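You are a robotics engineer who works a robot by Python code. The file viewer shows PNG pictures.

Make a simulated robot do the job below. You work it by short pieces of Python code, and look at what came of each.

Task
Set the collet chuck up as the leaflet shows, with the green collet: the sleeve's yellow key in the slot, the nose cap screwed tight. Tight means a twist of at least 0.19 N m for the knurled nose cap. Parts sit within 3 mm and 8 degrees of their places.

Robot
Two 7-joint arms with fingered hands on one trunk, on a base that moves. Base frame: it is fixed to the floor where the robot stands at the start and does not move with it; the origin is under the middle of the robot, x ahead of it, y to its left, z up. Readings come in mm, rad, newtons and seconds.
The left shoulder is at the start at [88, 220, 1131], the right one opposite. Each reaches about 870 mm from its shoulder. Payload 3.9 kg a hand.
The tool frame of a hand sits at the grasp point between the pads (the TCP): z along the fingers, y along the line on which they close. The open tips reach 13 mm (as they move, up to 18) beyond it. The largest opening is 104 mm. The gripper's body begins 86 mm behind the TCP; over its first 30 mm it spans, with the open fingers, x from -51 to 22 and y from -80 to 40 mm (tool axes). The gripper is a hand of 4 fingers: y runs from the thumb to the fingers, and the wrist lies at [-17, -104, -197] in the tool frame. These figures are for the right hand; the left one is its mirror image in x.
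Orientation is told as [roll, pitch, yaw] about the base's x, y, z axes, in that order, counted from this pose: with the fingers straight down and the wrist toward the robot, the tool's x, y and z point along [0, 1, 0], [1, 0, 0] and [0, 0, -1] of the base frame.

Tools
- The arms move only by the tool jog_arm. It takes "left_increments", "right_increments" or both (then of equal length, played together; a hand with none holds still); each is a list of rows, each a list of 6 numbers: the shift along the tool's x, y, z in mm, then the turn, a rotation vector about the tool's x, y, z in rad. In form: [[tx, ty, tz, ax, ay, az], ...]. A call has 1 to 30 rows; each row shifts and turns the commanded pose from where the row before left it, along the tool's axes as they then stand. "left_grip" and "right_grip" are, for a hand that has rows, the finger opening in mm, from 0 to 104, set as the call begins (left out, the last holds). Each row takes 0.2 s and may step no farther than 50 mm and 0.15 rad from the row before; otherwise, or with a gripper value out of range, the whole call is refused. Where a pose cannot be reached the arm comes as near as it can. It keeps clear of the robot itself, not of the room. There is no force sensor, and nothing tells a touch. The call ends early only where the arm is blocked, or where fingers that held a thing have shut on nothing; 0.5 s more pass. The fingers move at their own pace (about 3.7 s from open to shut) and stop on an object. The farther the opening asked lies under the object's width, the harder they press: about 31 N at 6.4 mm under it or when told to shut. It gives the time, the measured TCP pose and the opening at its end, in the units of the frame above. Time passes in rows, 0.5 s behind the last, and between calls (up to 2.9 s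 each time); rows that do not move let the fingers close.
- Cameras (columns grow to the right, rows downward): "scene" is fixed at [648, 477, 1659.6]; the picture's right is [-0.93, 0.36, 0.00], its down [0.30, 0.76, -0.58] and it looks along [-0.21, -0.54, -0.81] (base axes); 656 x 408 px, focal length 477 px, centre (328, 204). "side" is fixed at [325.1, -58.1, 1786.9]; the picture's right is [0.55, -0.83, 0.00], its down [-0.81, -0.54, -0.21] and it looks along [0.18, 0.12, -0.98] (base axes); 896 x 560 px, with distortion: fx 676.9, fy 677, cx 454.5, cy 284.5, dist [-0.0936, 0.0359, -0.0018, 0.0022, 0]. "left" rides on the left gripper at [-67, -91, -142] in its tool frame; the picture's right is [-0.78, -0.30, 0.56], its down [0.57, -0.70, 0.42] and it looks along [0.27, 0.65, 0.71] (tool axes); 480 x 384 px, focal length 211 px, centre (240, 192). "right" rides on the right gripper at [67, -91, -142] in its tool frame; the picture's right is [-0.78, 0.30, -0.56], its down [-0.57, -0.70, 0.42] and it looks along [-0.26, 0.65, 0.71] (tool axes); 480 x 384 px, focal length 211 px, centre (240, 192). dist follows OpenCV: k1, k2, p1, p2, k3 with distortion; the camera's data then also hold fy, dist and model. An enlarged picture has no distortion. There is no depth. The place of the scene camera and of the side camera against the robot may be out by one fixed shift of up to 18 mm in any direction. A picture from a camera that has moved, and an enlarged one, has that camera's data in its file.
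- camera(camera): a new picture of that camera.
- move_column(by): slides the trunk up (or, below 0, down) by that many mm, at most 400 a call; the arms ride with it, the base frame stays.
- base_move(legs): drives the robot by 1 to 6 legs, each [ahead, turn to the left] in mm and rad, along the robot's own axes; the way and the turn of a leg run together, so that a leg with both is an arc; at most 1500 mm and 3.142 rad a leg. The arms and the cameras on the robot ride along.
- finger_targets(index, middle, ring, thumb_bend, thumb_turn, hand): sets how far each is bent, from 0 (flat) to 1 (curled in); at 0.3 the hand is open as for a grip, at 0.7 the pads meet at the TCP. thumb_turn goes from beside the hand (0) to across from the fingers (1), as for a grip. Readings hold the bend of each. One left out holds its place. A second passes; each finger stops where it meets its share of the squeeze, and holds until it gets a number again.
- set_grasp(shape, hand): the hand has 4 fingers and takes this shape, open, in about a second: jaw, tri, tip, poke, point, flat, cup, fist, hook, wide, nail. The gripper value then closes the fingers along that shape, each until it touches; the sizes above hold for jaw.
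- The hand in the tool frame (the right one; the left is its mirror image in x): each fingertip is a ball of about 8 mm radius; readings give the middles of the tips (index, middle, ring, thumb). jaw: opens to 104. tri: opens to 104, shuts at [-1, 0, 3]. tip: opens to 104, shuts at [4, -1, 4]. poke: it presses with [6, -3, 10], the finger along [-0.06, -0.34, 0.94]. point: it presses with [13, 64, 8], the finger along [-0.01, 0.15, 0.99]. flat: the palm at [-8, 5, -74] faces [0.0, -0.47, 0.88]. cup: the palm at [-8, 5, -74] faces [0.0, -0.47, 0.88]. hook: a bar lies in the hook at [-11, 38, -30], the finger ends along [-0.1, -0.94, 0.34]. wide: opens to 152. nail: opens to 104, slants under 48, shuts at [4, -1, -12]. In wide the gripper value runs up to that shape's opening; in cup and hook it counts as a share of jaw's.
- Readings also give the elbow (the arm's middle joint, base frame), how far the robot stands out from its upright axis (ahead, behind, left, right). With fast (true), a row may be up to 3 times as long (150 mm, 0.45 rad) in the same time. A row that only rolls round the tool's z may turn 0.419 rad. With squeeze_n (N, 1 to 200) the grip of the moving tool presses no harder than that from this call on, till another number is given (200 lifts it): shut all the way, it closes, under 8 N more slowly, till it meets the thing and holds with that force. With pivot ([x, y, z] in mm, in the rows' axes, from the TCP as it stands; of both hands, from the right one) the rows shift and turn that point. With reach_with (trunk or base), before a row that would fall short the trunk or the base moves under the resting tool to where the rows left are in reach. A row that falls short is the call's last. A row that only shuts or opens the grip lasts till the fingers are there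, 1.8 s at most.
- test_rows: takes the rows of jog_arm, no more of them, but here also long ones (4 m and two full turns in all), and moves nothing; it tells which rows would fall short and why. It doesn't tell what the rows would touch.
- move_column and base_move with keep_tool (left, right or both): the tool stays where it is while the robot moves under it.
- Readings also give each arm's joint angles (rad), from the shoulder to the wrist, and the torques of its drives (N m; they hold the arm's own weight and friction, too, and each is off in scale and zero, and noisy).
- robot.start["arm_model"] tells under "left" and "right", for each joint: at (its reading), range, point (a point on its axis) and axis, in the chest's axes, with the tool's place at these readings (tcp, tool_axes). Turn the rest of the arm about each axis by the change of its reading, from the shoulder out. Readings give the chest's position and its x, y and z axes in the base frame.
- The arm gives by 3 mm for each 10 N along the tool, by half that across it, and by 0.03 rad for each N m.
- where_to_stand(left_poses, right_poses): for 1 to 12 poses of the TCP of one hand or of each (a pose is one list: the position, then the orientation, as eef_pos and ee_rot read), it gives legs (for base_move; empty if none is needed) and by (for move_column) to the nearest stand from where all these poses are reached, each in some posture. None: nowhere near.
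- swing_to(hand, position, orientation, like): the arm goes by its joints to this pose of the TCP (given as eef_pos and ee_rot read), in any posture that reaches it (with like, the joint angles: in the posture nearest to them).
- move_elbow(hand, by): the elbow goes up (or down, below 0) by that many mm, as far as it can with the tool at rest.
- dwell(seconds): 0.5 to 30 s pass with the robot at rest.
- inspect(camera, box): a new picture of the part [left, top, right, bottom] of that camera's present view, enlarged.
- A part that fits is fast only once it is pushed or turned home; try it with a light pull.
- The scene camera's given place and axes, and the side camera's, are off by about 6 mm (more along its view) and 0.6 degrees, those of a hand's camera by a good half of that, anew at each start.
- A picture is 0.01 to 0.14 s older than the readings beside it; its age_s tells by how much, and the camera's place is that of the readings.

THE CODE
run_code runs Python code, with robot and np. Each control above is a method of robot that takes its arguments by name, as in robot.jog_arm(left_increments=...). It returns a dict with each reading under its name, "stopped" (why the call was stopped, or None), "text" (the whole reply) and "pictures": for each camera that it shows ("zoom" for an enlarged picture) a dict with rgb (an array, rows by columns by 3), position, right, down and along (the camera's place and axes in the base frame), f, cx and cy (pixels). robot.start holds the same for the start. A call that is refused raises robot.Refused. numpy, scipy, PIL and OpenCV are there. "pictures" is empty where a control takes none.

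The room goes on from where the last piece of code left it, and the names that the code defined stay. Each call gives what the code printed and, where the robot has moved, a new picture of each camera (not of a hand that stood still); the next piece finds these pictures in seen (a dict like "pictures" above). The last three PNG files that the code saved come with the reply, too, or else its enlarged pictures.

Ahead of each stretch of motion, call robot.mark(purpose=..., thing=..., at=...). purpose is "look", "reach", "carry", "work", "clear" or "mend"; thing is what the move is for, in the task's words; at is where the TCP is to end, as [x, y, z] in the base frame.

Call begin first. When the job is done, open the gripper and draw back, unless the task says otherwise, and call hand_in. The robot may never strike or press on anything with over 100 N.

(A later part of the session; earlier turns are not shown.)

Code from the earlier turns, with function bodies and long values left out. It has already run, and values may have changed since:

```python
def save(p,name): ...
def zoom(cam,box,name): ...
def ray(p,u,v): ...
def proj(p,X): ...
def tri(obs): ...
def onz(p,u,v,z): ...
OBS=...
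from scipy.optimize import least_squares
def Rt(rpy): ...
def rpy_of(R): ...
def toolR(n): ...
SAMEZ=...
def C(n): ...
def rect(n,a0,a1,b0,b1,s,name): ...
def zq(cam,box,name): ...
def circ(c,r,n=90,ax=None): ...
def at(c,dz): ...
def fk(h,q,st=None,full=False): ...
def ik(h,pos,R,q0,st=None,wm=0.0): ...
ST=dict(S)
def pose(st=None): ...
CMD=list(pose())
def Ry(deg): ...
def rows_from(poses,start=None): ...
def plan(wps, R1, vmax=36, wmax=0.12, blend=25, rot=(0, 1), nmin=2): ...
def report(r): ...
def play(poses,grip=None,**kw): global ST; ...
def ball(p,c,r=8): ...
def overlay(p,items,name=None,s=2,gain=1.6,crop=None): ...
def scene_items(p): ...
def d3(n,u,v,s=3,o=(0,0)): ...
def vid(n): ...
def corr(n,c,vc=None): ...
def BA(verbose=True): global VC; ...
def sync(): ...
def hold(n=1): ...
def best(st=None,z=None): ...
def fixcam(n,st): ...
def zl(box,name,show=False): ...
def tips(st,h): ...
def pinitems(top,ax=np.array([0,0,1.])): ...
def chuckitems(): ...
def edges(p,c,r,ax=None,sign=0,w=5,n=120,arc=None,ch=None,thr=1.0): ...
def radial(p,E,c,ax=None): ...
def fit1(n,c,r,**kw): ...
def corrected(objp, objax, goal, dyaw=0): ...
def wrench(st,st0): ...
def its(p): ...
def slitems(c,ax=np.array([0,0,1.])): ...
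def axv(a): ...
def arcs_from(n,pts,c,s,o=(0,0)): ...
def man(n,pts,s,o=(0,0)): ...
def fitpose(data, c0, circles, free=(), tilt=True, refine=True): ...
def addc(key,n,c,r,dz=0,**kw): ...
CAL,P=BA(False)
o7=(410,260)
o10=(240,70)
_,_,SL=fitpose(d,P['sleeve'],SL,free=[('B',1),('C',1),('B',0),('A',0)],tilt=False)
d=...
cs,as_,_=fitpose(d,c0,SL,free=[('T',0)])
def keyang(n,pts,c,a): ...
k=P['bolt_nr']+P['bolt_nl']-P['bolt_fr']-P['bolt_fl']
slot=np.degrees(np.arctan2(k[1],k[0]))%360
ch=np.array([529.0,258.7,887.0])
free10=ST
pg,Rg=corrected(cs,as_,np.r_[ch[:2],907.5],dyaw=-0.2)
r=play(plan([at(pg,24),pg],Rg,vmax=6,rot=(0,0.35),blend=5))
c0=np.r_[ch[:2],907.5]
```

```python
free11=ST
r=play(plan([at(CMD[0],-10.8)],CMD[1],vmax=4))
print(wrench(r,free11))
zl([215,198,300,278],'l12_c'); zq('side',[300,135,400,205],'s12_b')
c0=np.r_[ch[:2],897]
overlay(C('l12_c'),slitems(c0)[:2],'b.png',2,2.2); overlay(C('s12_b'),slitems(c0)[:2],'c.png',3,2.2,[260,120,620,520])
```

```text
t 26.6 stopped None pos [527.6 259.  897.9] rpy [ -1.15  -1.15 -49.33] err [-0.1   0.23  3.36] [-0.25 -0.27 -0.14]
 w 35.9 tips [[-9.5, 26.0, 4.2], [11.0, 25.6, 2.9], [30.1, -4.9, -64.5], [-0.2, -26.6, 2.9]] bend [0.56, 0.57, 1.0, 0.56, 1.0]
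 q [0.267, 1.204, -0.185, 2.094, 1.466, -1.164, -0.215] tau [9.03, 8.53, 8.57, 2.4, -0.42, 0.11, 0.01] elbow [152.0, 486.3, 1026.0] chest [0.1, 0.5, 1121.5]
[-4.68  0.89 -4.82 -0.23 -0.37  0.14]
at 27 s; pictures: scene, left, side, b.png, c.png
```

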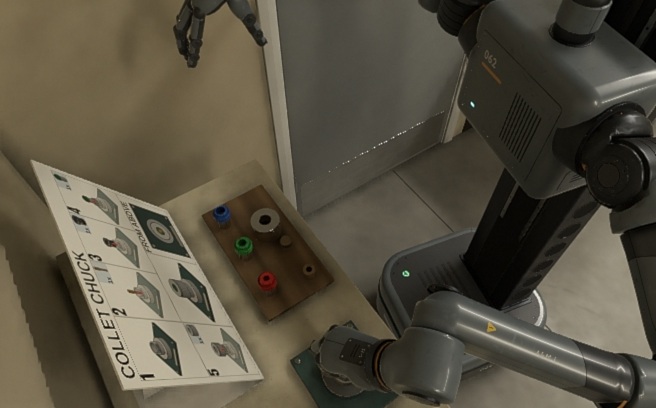

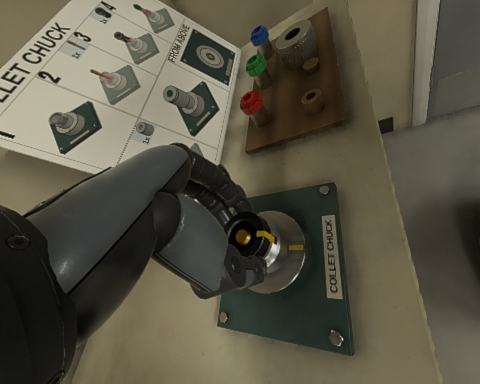

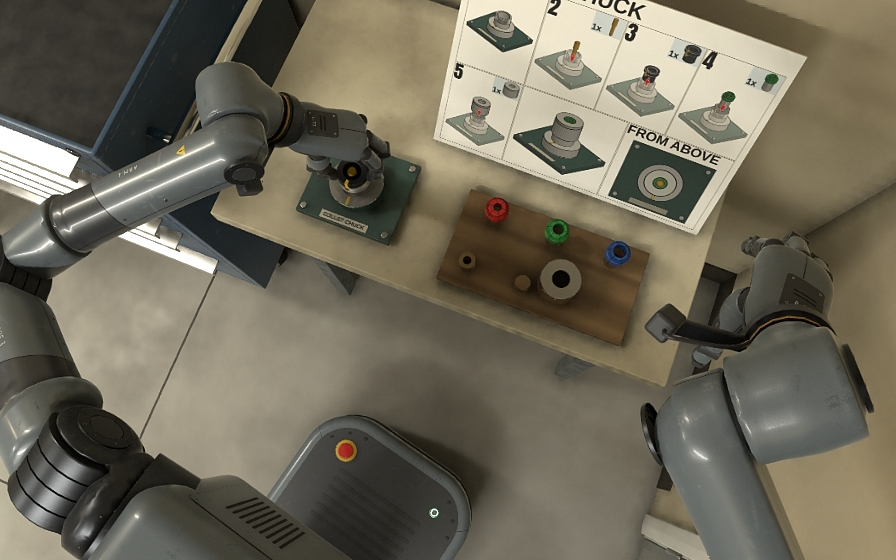

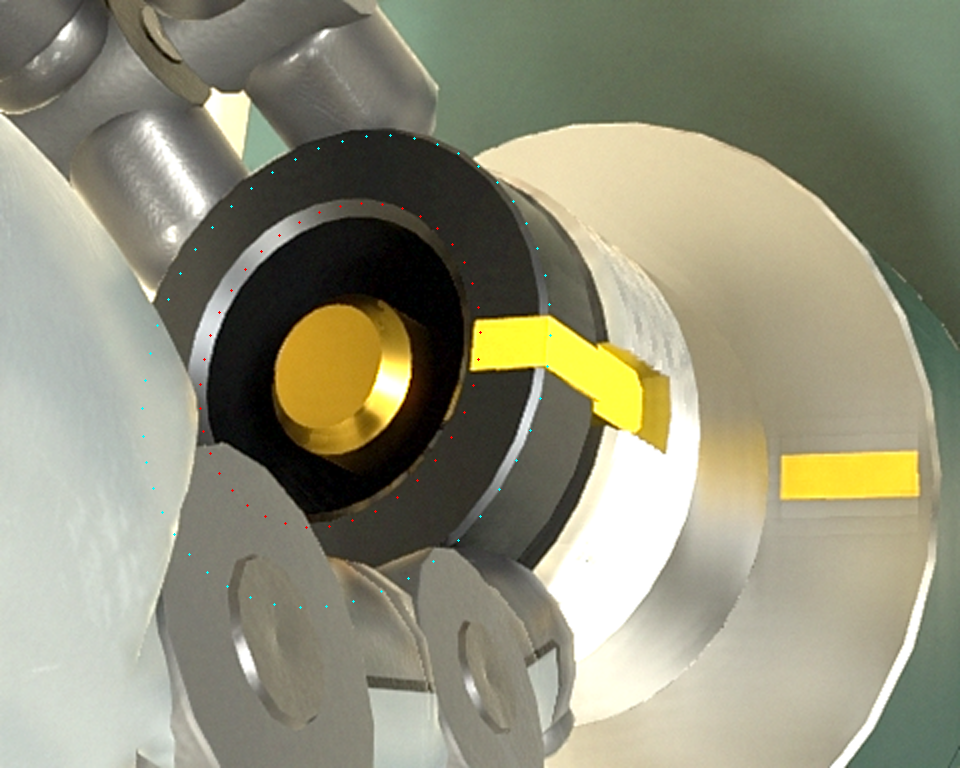

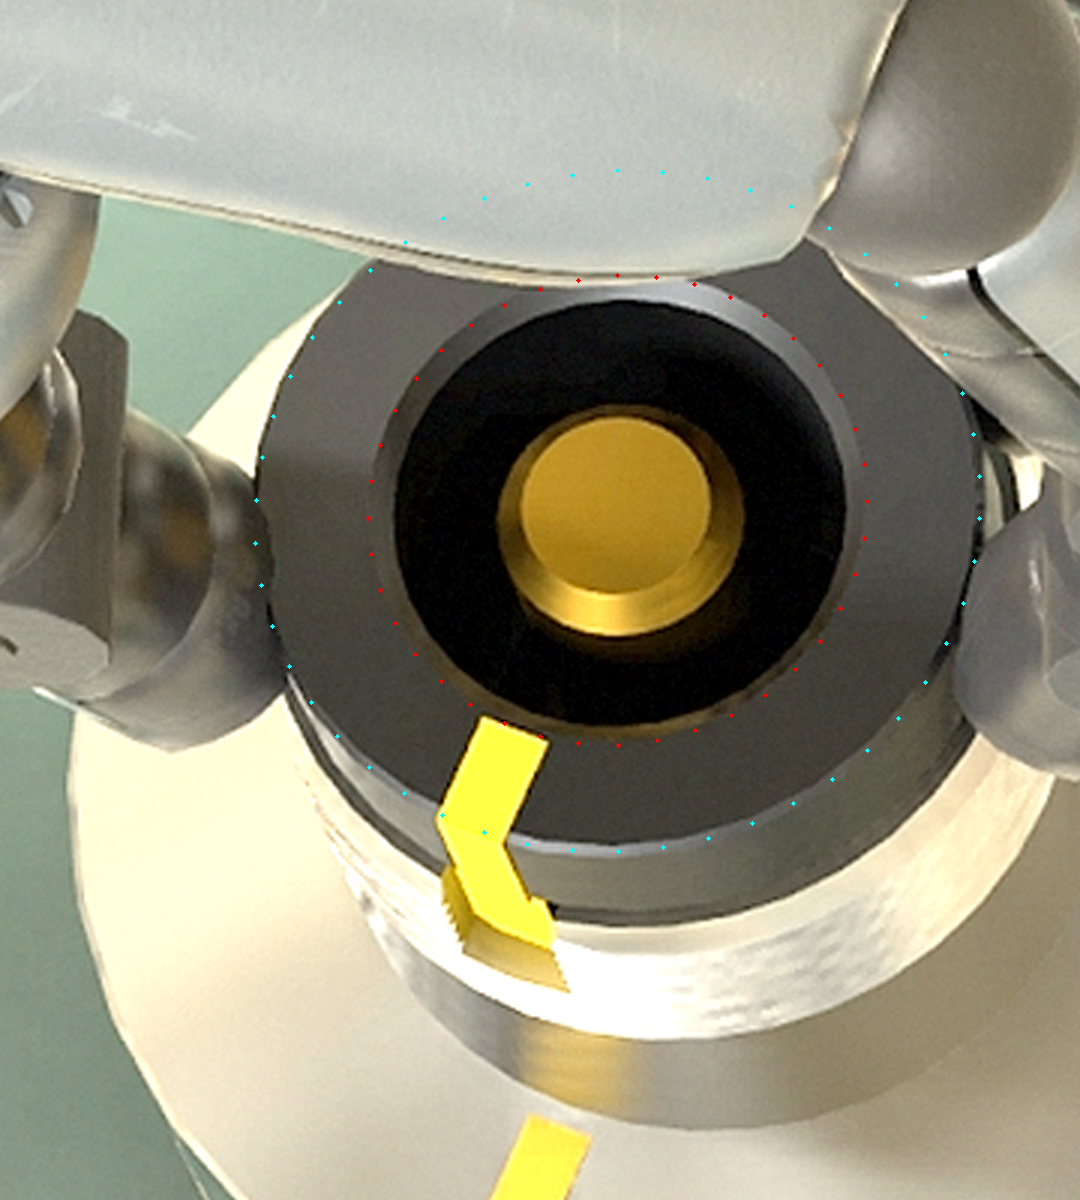

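```python
robot.mark(purpose='clear',thing='sleeve',at=[528,259,897])
r=play(hold(1),grip=52)
print(wrench(r,free11))
zl([215,198,300,278],'l13_c'); zq('side',[300,135,400,205],'s13_b')
overlay(C('l13_c'),slitems(c0)[:2],'b.png',2,2.2); overlay(C('s13_b'),slitems(c0)[:2],'c.png',3,2.2,[260,120,620,520])
for n in ['s11_b','s12_b','s13_b']:
    c,_=fit1(n,np.r_[ch[:2],906 if n=='s11_b' else 896],13.2,sign=1,w=5)
```

```text
t 28.0 stopped None pos [527.1 258.9 895.4] rpy [ -1.38  -0.92 -49.22] err [-0.6   0.13  0.86] [-0.23  0.05 -0.03]
 w 52.1 tips [[-10.0, 33.7, 4.1], [10.8, 33.6, 4.5], [29.8, -7.1, -54.5], [1.0, -34.8, 3.1]] bend [0.49, 0.5, 0.95, 0.5, 1.0]
 q [0.267, 1.203, -0.187, 2.093, 1.466, -1.168, -0.216] tau [12.17, 8.91, 10.2, 2.6, -0.76, 0.85, -0.02] elbow [152.0, 486.3, 1026.0] chest [0.0, 0.7, 1121.4]
[ 2.09 -1.44 -0.66  0.32  0.53 -0.18]
s11_b [528.83 258.71 906.  ] 13.25 120 0.028
s12_b [529.19 258.85 896.  ] 13.28 120 0.032
s13_b [528.69 258.98 896.  ] 13.21 120 0.02
at 28 s; pictures: scene, left, side, b.png, c.png
```

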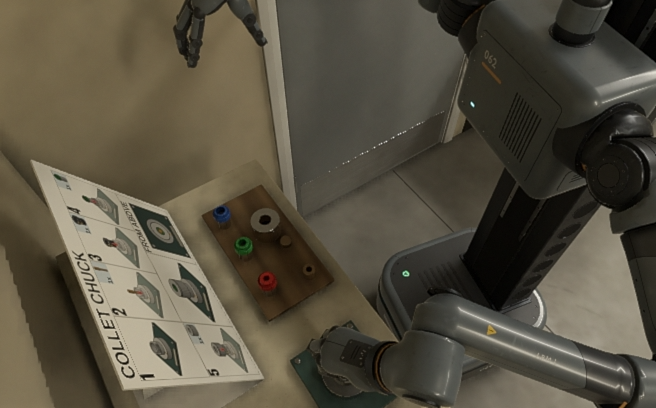

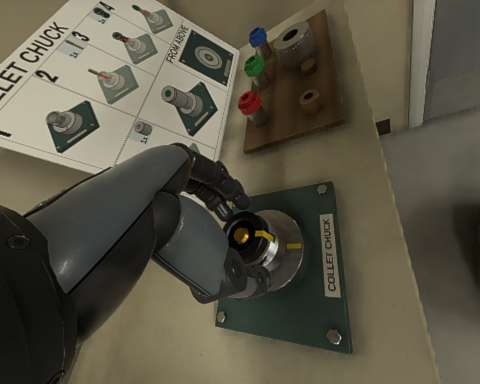

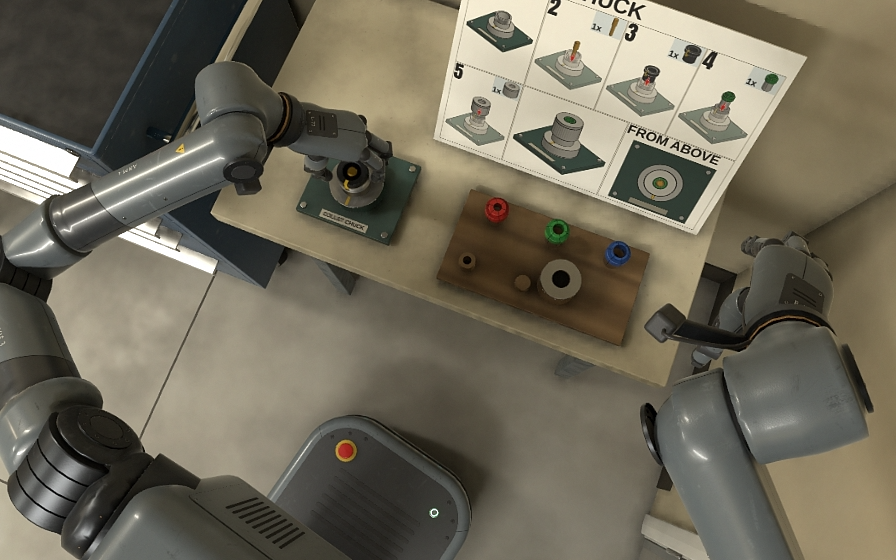

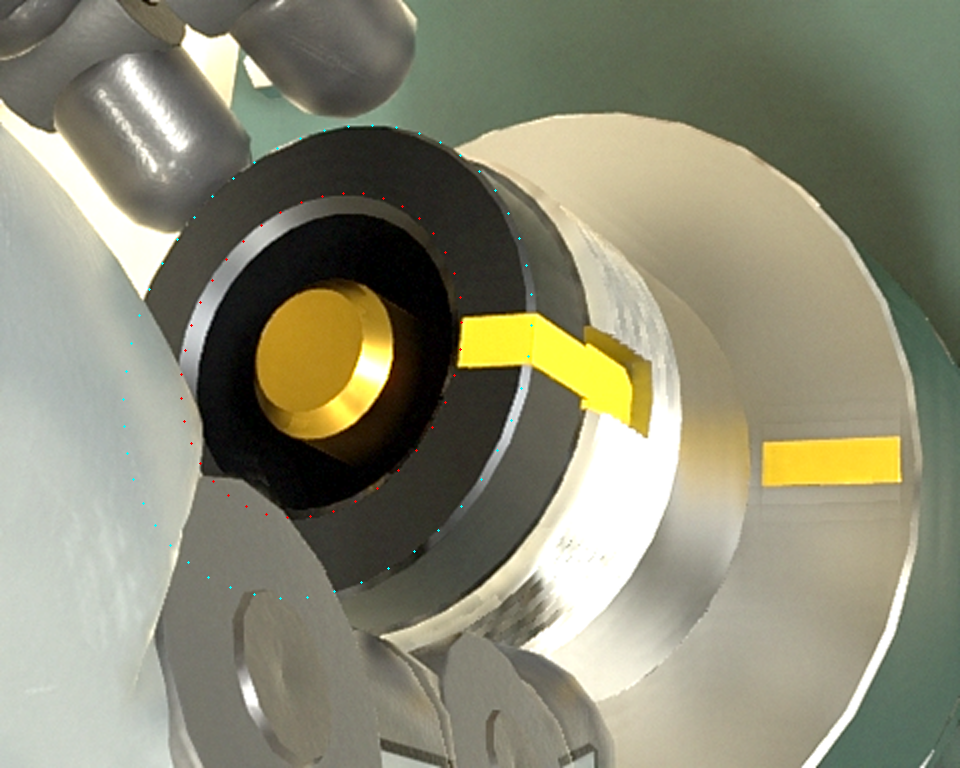

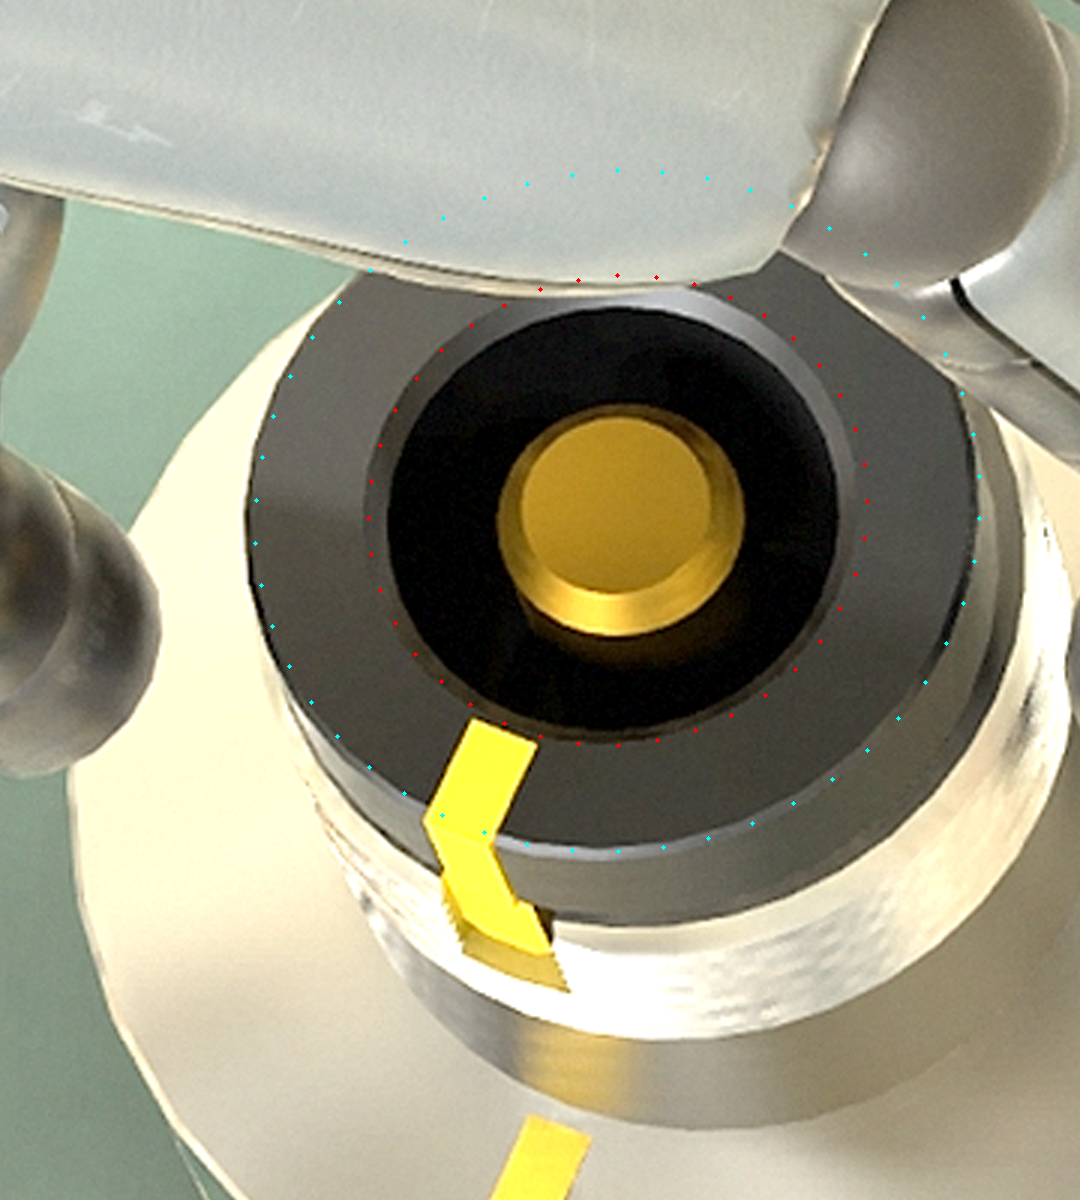

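```python
zq('side',[520,205,600,260],'s13_g'); zq('scene',[215,222,275,272],'c13_g')
G=P['green']
def colitems(c,ax=np.array([0,0,1.])):
    return [circ(c,7.5,24,ax),circ(c,11.5,30,ax),circ(c-7*ax,17,40,ax),circ(c-19*ax,17,40,ax),circ(c-53*ax,13,36,ax)]
overlay(C('s13_g'),colitems(G),'a.png',4,2,[280,130,560,440]);overlay(C('c13_g'),colitems(G),'b.png',4,2.2,[210,80,420,340]);overlay(C('l1_b'),colitems(G),'c.png',6,2,[10,240,170,384])
```

```text
at 28 s; pictures: a.png, b.png, c.png
```

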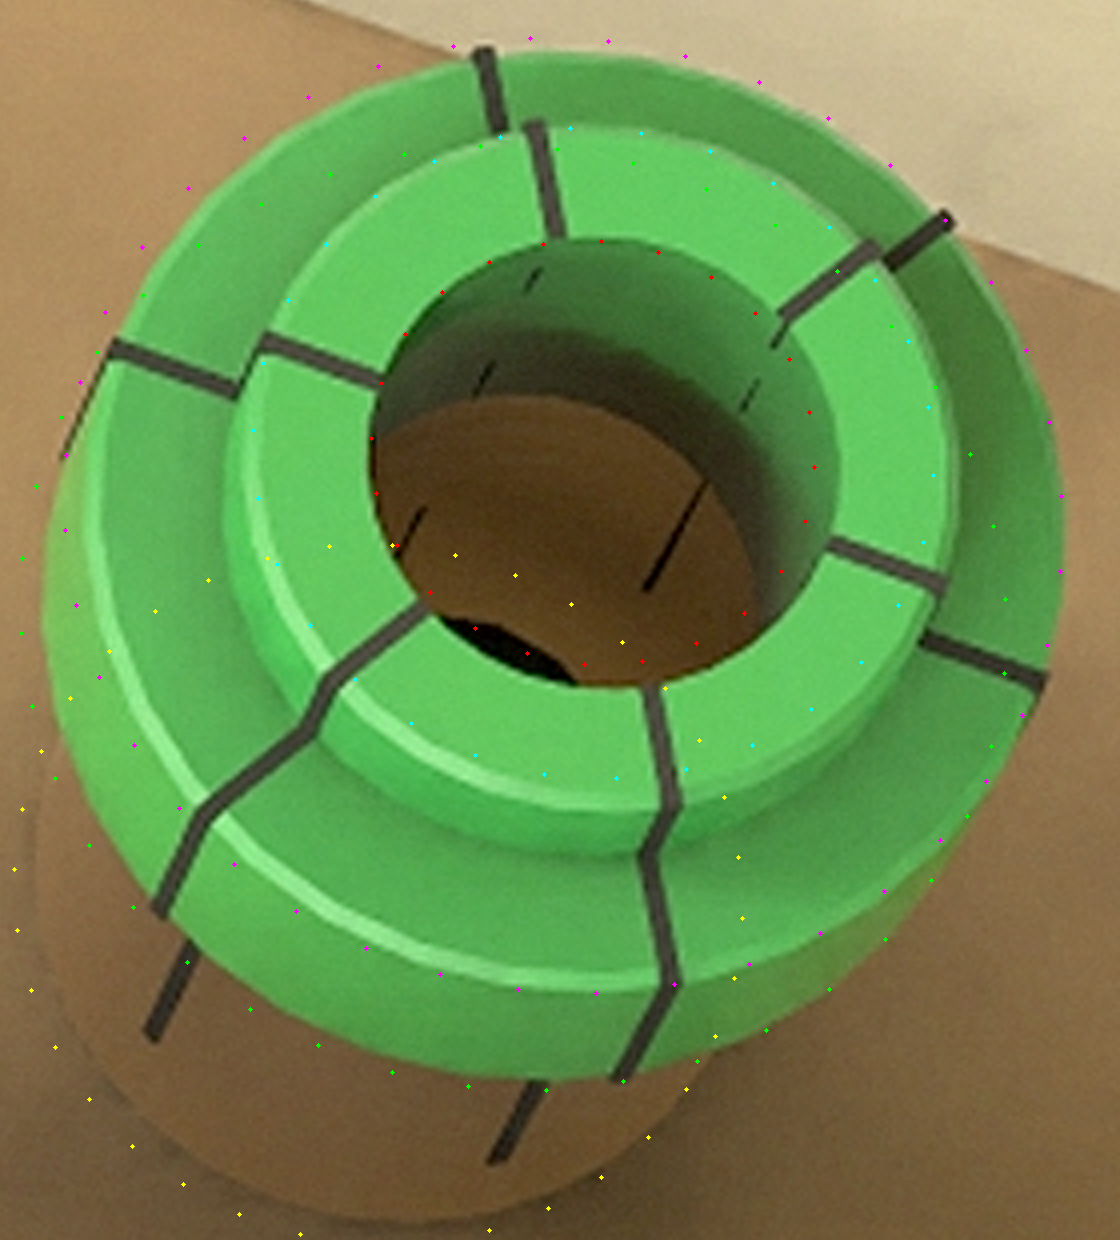

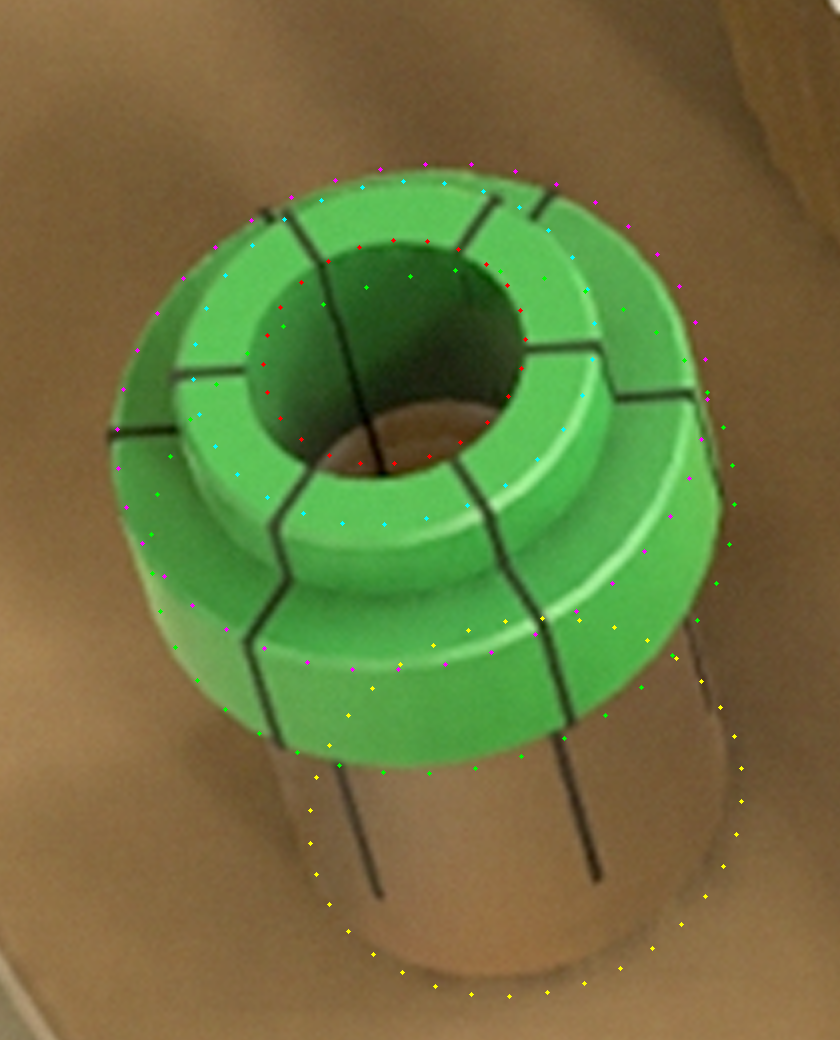

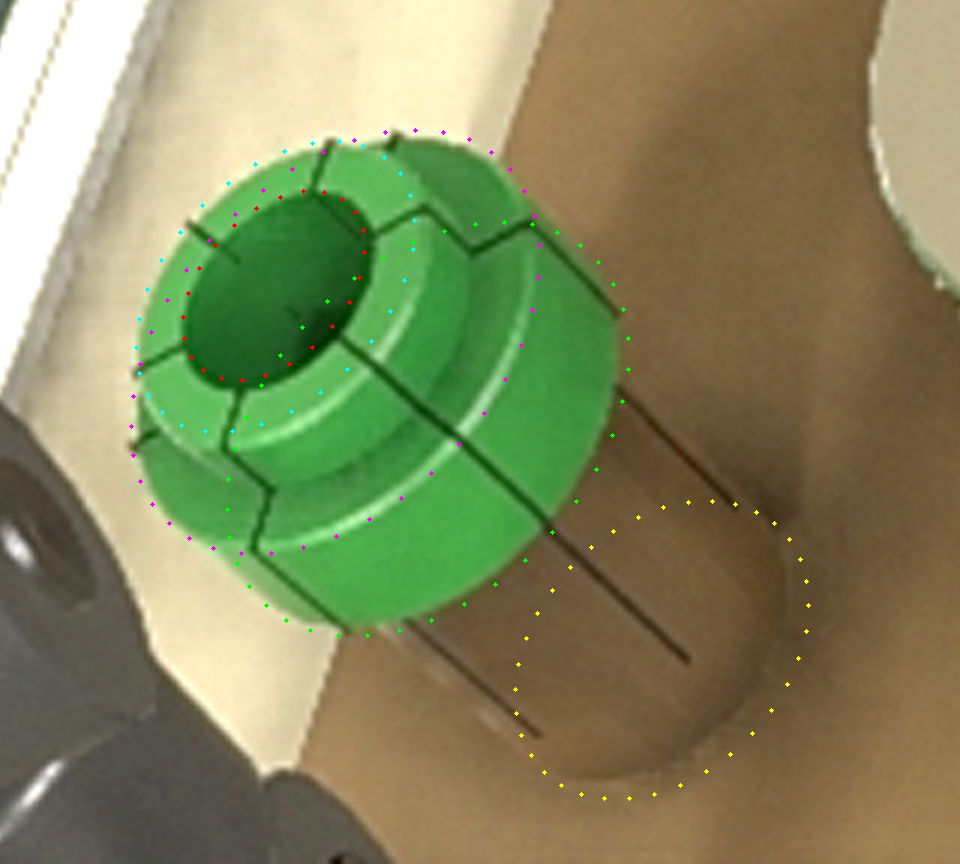

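```python
OBS['green']=[]
for n in ['s13_g','c13_g','l1_b','r_b']: addc('green',n,P['green'],8,w=6,sign=1)
G,e=tri([(C(n),u,v) for n,u,v in OBS['green']]); print(G,e); P['green']=G
Rc=Ry(-42); gc=at(G,-8.3)-Rc@np.array([1.2,0.3,0])
pp=plan([at(CMD[0],48),at(gc,66),at(gc,36)],Rc,vmax=42,blend=30,rot=(0.1,0.9))
robot.mark(purpose='reach',thing='green collet',at=[622,-24,875])
r=play(pp,grip=45)
zl([215,198,305,283],'l14_c'); zq('side',[300,135,400,205],'s14_b'); zq('scene',[300,330,390,400],'c14_b')
c,_=fit1('l14_c',G,8,w=10,sign=1); p,R=best(); print(R.T@(c-p))
overlay(C('l14_c'),colitems(G),'a.png',2,2); overlay(C('c14_b'),slitems(c0)[:2],'c.png',2,2.2)
```

```text
s13_g [622.72 -24.37 882.96] 8.0 117 0.011
c13_g [623.43 -23.51 882.96] 7.98 118 0.029
l1_b [622.14 -23.5  882.96] 7.92 120 0.015
r_b [622.05 -24.71 882.96] 7.82 120 0.004
[623.13 -24.23 881.69] [0.1, 0.3, 0.4, 0.6]
t 30.9 stopped None pos [621.8 -25.4 910.2] rpy [  0.    -0.06 -42.06] err [-0.31 -0.48  0.81] [-0.04 -0.04 -0.06]
 w 45.5 tips [[-9.7, 30.6, 3.8], [10.9, 30.4, 4.5], [29.8, -7.3, -54.0], [0.2, -32.0, 3.0]] bend [0.52, 0.53, 0.95, 0.52, 1.0]
 q [0.988, 0.569, -0.841, 1.707, 0.904, -1.244, 0.394] tau [17.98, 3.38, 10.34, 4.0, -1.26, 0.84, 0.0] elbow [335.1, 313.7, 1009.8] chest [0.0, 0.4, 1121.4]
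l14_c [622.59 -24.19 881.69] 8.04 117 0.005
[ 0.92 -0.26 29.03]
at 31 s; pictures: scene, left, side, a.png, c.png
```

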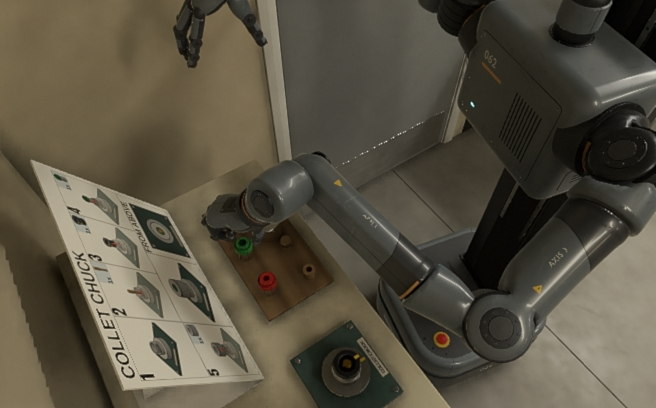

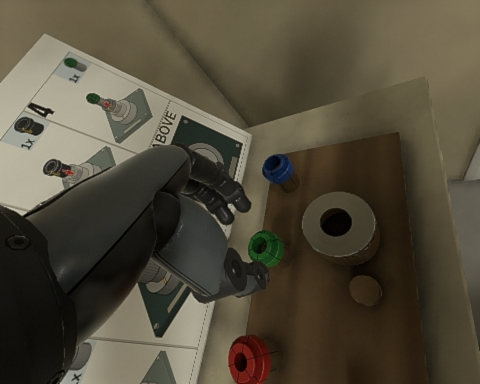

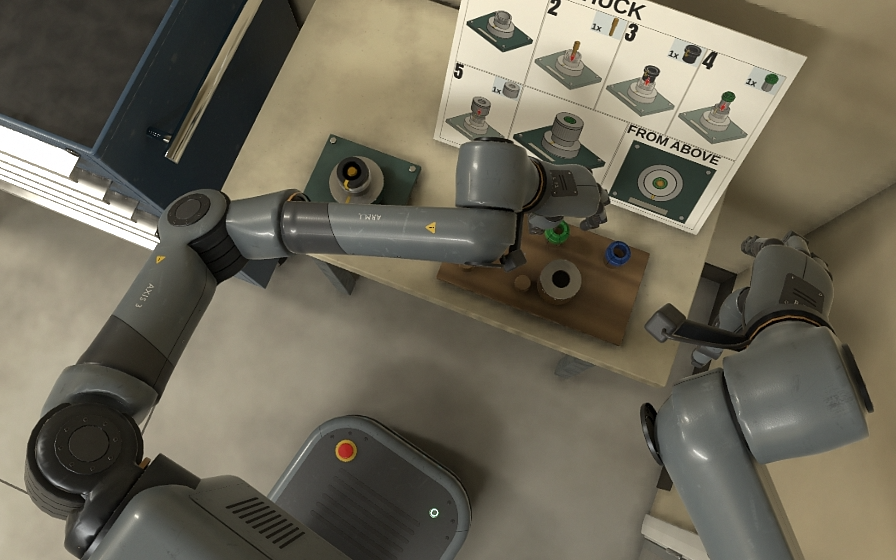

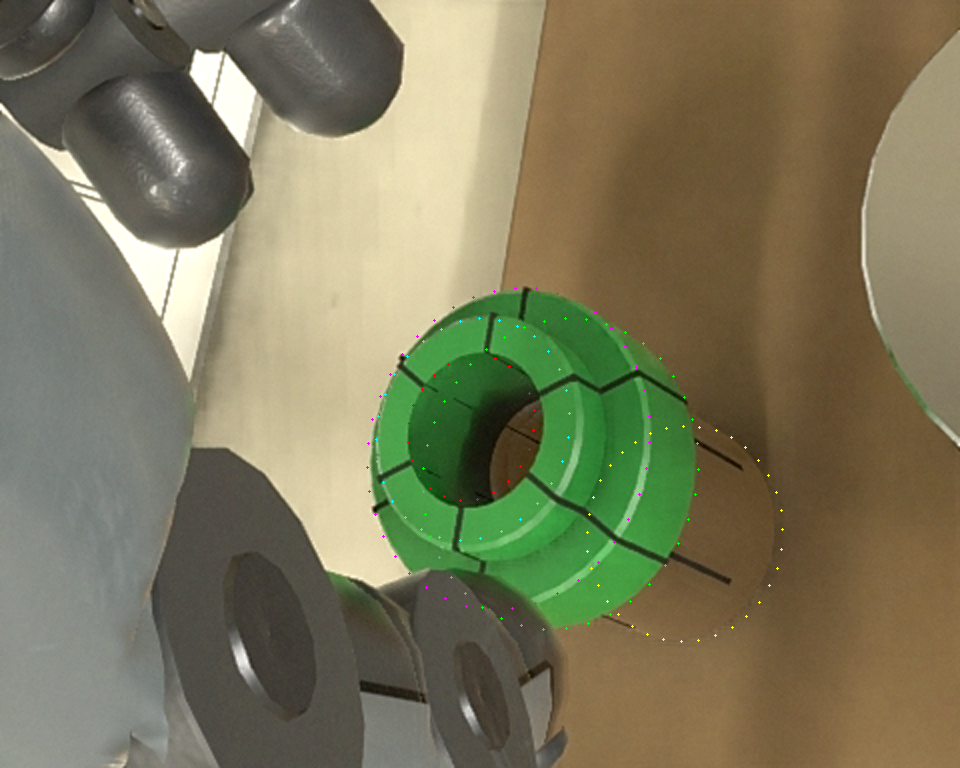

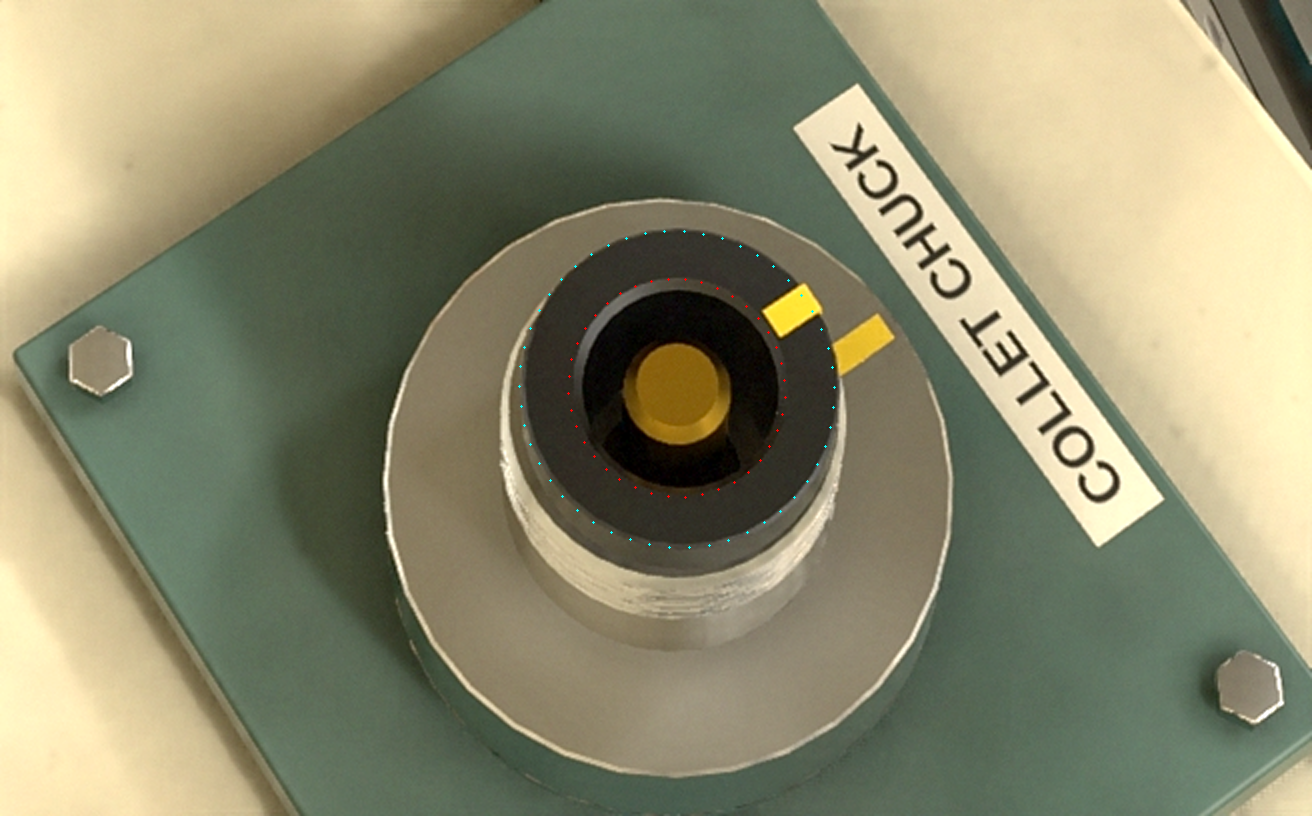

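```python
o=[]
for n in ['s14_b','c14_b']:
    cc,_=fit1(n,np.r_[ch[:2],895.7],13.2,sign=1,w=4); o.append((C(n),*proj(C(n),cc)))
slv=at(tri(o)[0],1.3); print('sleeve top',slv)
g=CMD[0]+R@(R.T@(c-p)-np.array([1.0,0.0,-7.0]))
r=play(plan([g],Rc,vmax=14))
r=play(hold(1),grip=20,squeeze_n=12)
zl([205,190,305,283],'l15_c'); overlay(C('l15_c'),colitems(G),'a.png',2,2)
```

```text
s14_b [528.76 259.1  895.7 ] 13.22 120 0.017
c14_b [528.39 258.63 895.7 ] 13.23 113 0.036
sleeve top [528.54 258.8  897.84]
t 31.9 stopped None pos [622.5 -25.2 873.4] rpy [  0.    -0.06 -42.06] err [ 0.59 -0.37  0.04] [-0.04 -0.04 -0.06]
 w 45.5 tips [[-9.7, 30.6, 3.8], [10.9, 30.4, 4.5], [29.8, -7.3, -54.0], [0.2, -32.0, 3.0]] bend [0.52, 0.53, 0.95, 0.52, 1.0]
 q [0.935, 0.555, -0.876, 1.684, 0.855, -1.182, 0.386] tau [18.17, 2.49, 10.05, 4.24, -1.28, 0.86, -0.03] elbow [328.4, 314.4, 996.1] chest [0.1, 0.6, 1121.4]
t 33.2 stopped None pos [622.6 -25.1 873.6] rpy [  0.    -0.06 -42.06] err [ 0.69 -0.27  0.24] [-0.04 -0.04 -0.06]
 w 28.9 tips [[-9.2, 21.8, 2.4], [11.5, 21.0, 3.0], [30.1, -7.1, -59.6], [0.4, -20.3, 2.0]] bend [0.6, 0.6, 0.99, 0.59, 1.0]
 q [0.935, 0.555, -0.876, 1.684, 0.855, -1.182, 0.386] tau [18.3, 2.47, 9.98, 4.13, -1.29, 0.85, 0.0] elbow [328.4, 314.4, 996.1] chest [0.2, 0.6, 1121.4]
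at 33 s; pictures: scene, left, side, a.png
```

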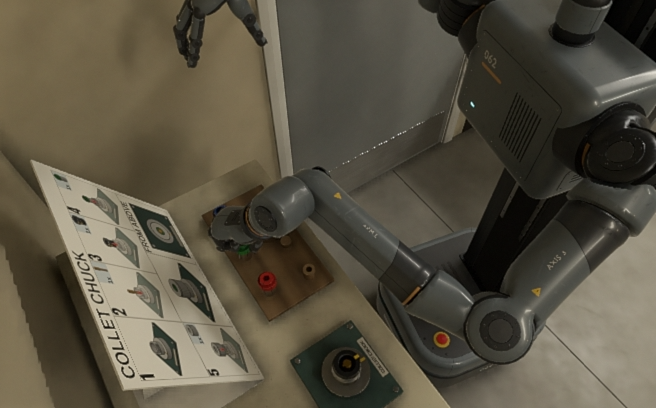

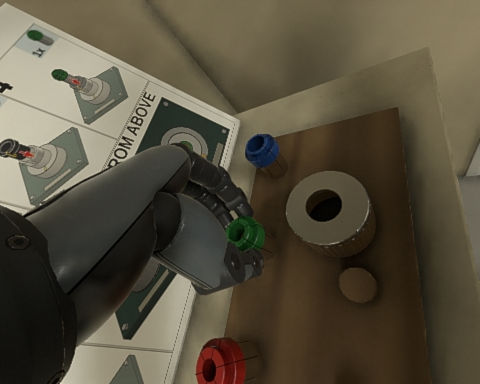

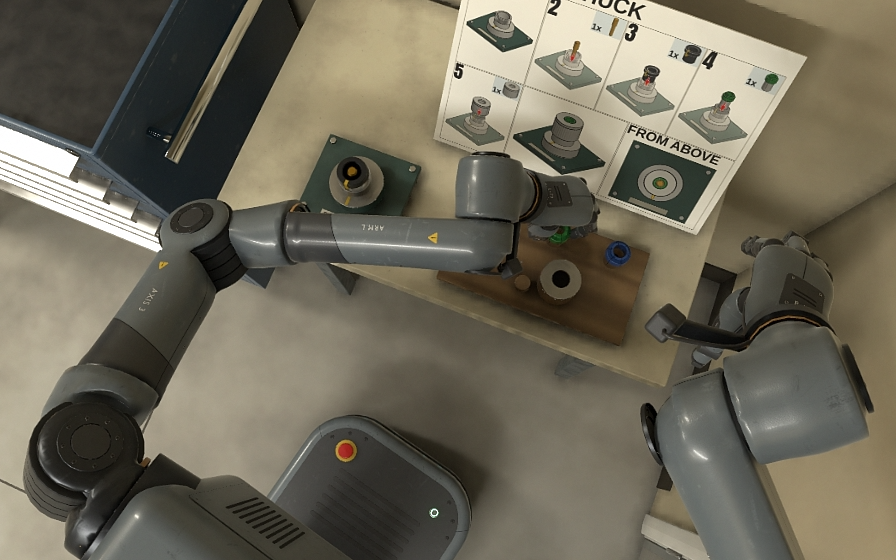

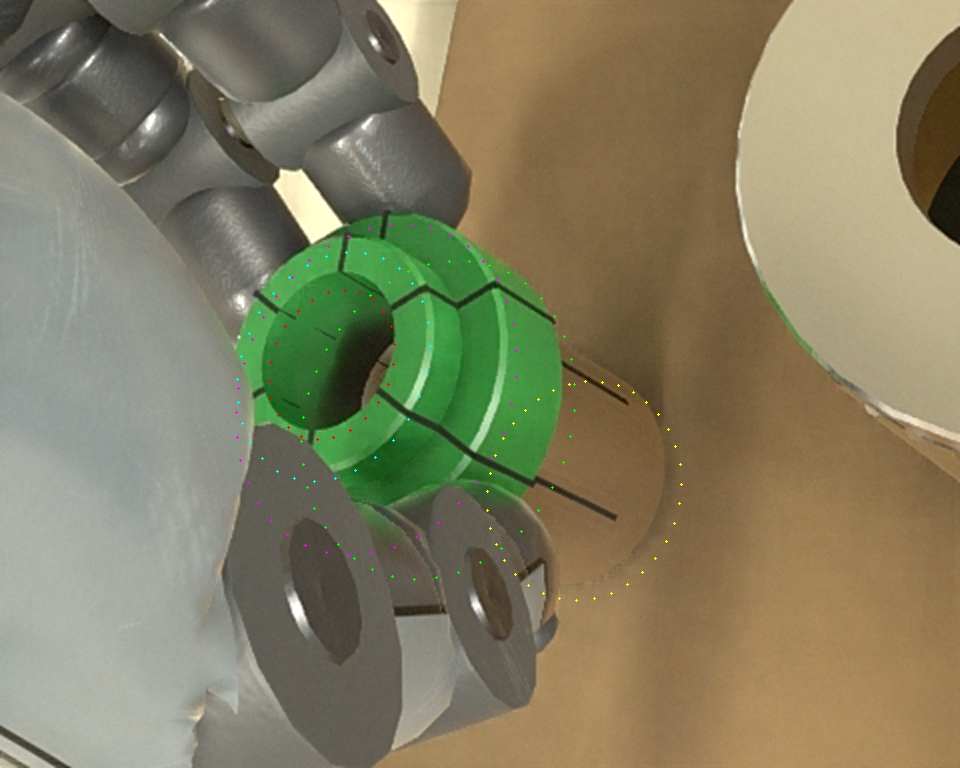

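```python
tgt=np.r_[slv[:2],946]-Rc@np.array([1.1,0.7,0])
pp=plan([at(CMD[0],84),at(tgt,14),tgt],Rc,vmax=36,blend=36)
robot.mark(purpose='carry',thing='green collet',at=[528,258,908])
r=play(pp)
zl([210,195,295,275],'l16_c'); zl([225,190,375,350],'l16_b'); zq('side',[300,130,400,200],'s16_b')
def colitems(c,ax=np.array([0,0,1.])):
    return [circ(c,8,24,ax),circ(c,11.6,30,ax),circ(c-7*ax,16.5,40,ax),circ(c-19*ax,16.5,40,ax),circ(c-50*ax,12.8,36,ax)]
c0=np.r_[slv[:2],955.5]
overlay(C('l16_b'),chuckitems(),'a.png',3,1.8); overlay(C('l16_c'),colitems(c0),'b.png',3,2.5); overlay(C('s16_b'),colitems(c0),'c.png',3,2.5,[240,70,600,470])
```

```text
t 36.7 stopped None pos [527.5 258.4 946.4] rpy [  0.    -0.06 -42.06] err [ 0.21 -0.05  0.4 ] [-0.04 -0.04 -0.06]
 w 28.3 tips [[-9.2, 21.8, 2.4], [11.5, 21.0, 3.0], [29.9, -5.7, -63.3], [-0.1, -21.2, 2.4]] bend [0.6, 0.6, 1.0, 0.6, 1.0]
 q [0.309, 1.239, -0.124, 2.164, 1.415, -1.241, -0.007] tau [12.45, 8.45, 10.51, 1.81, -1.03, 0.98, -0.01] elbow [156.7, 491.8, 1041.0] chest [0.2, 0.7, 1121.9]
at 37 s; pictures: scene, left, side, a.png, b.png, c.png
```

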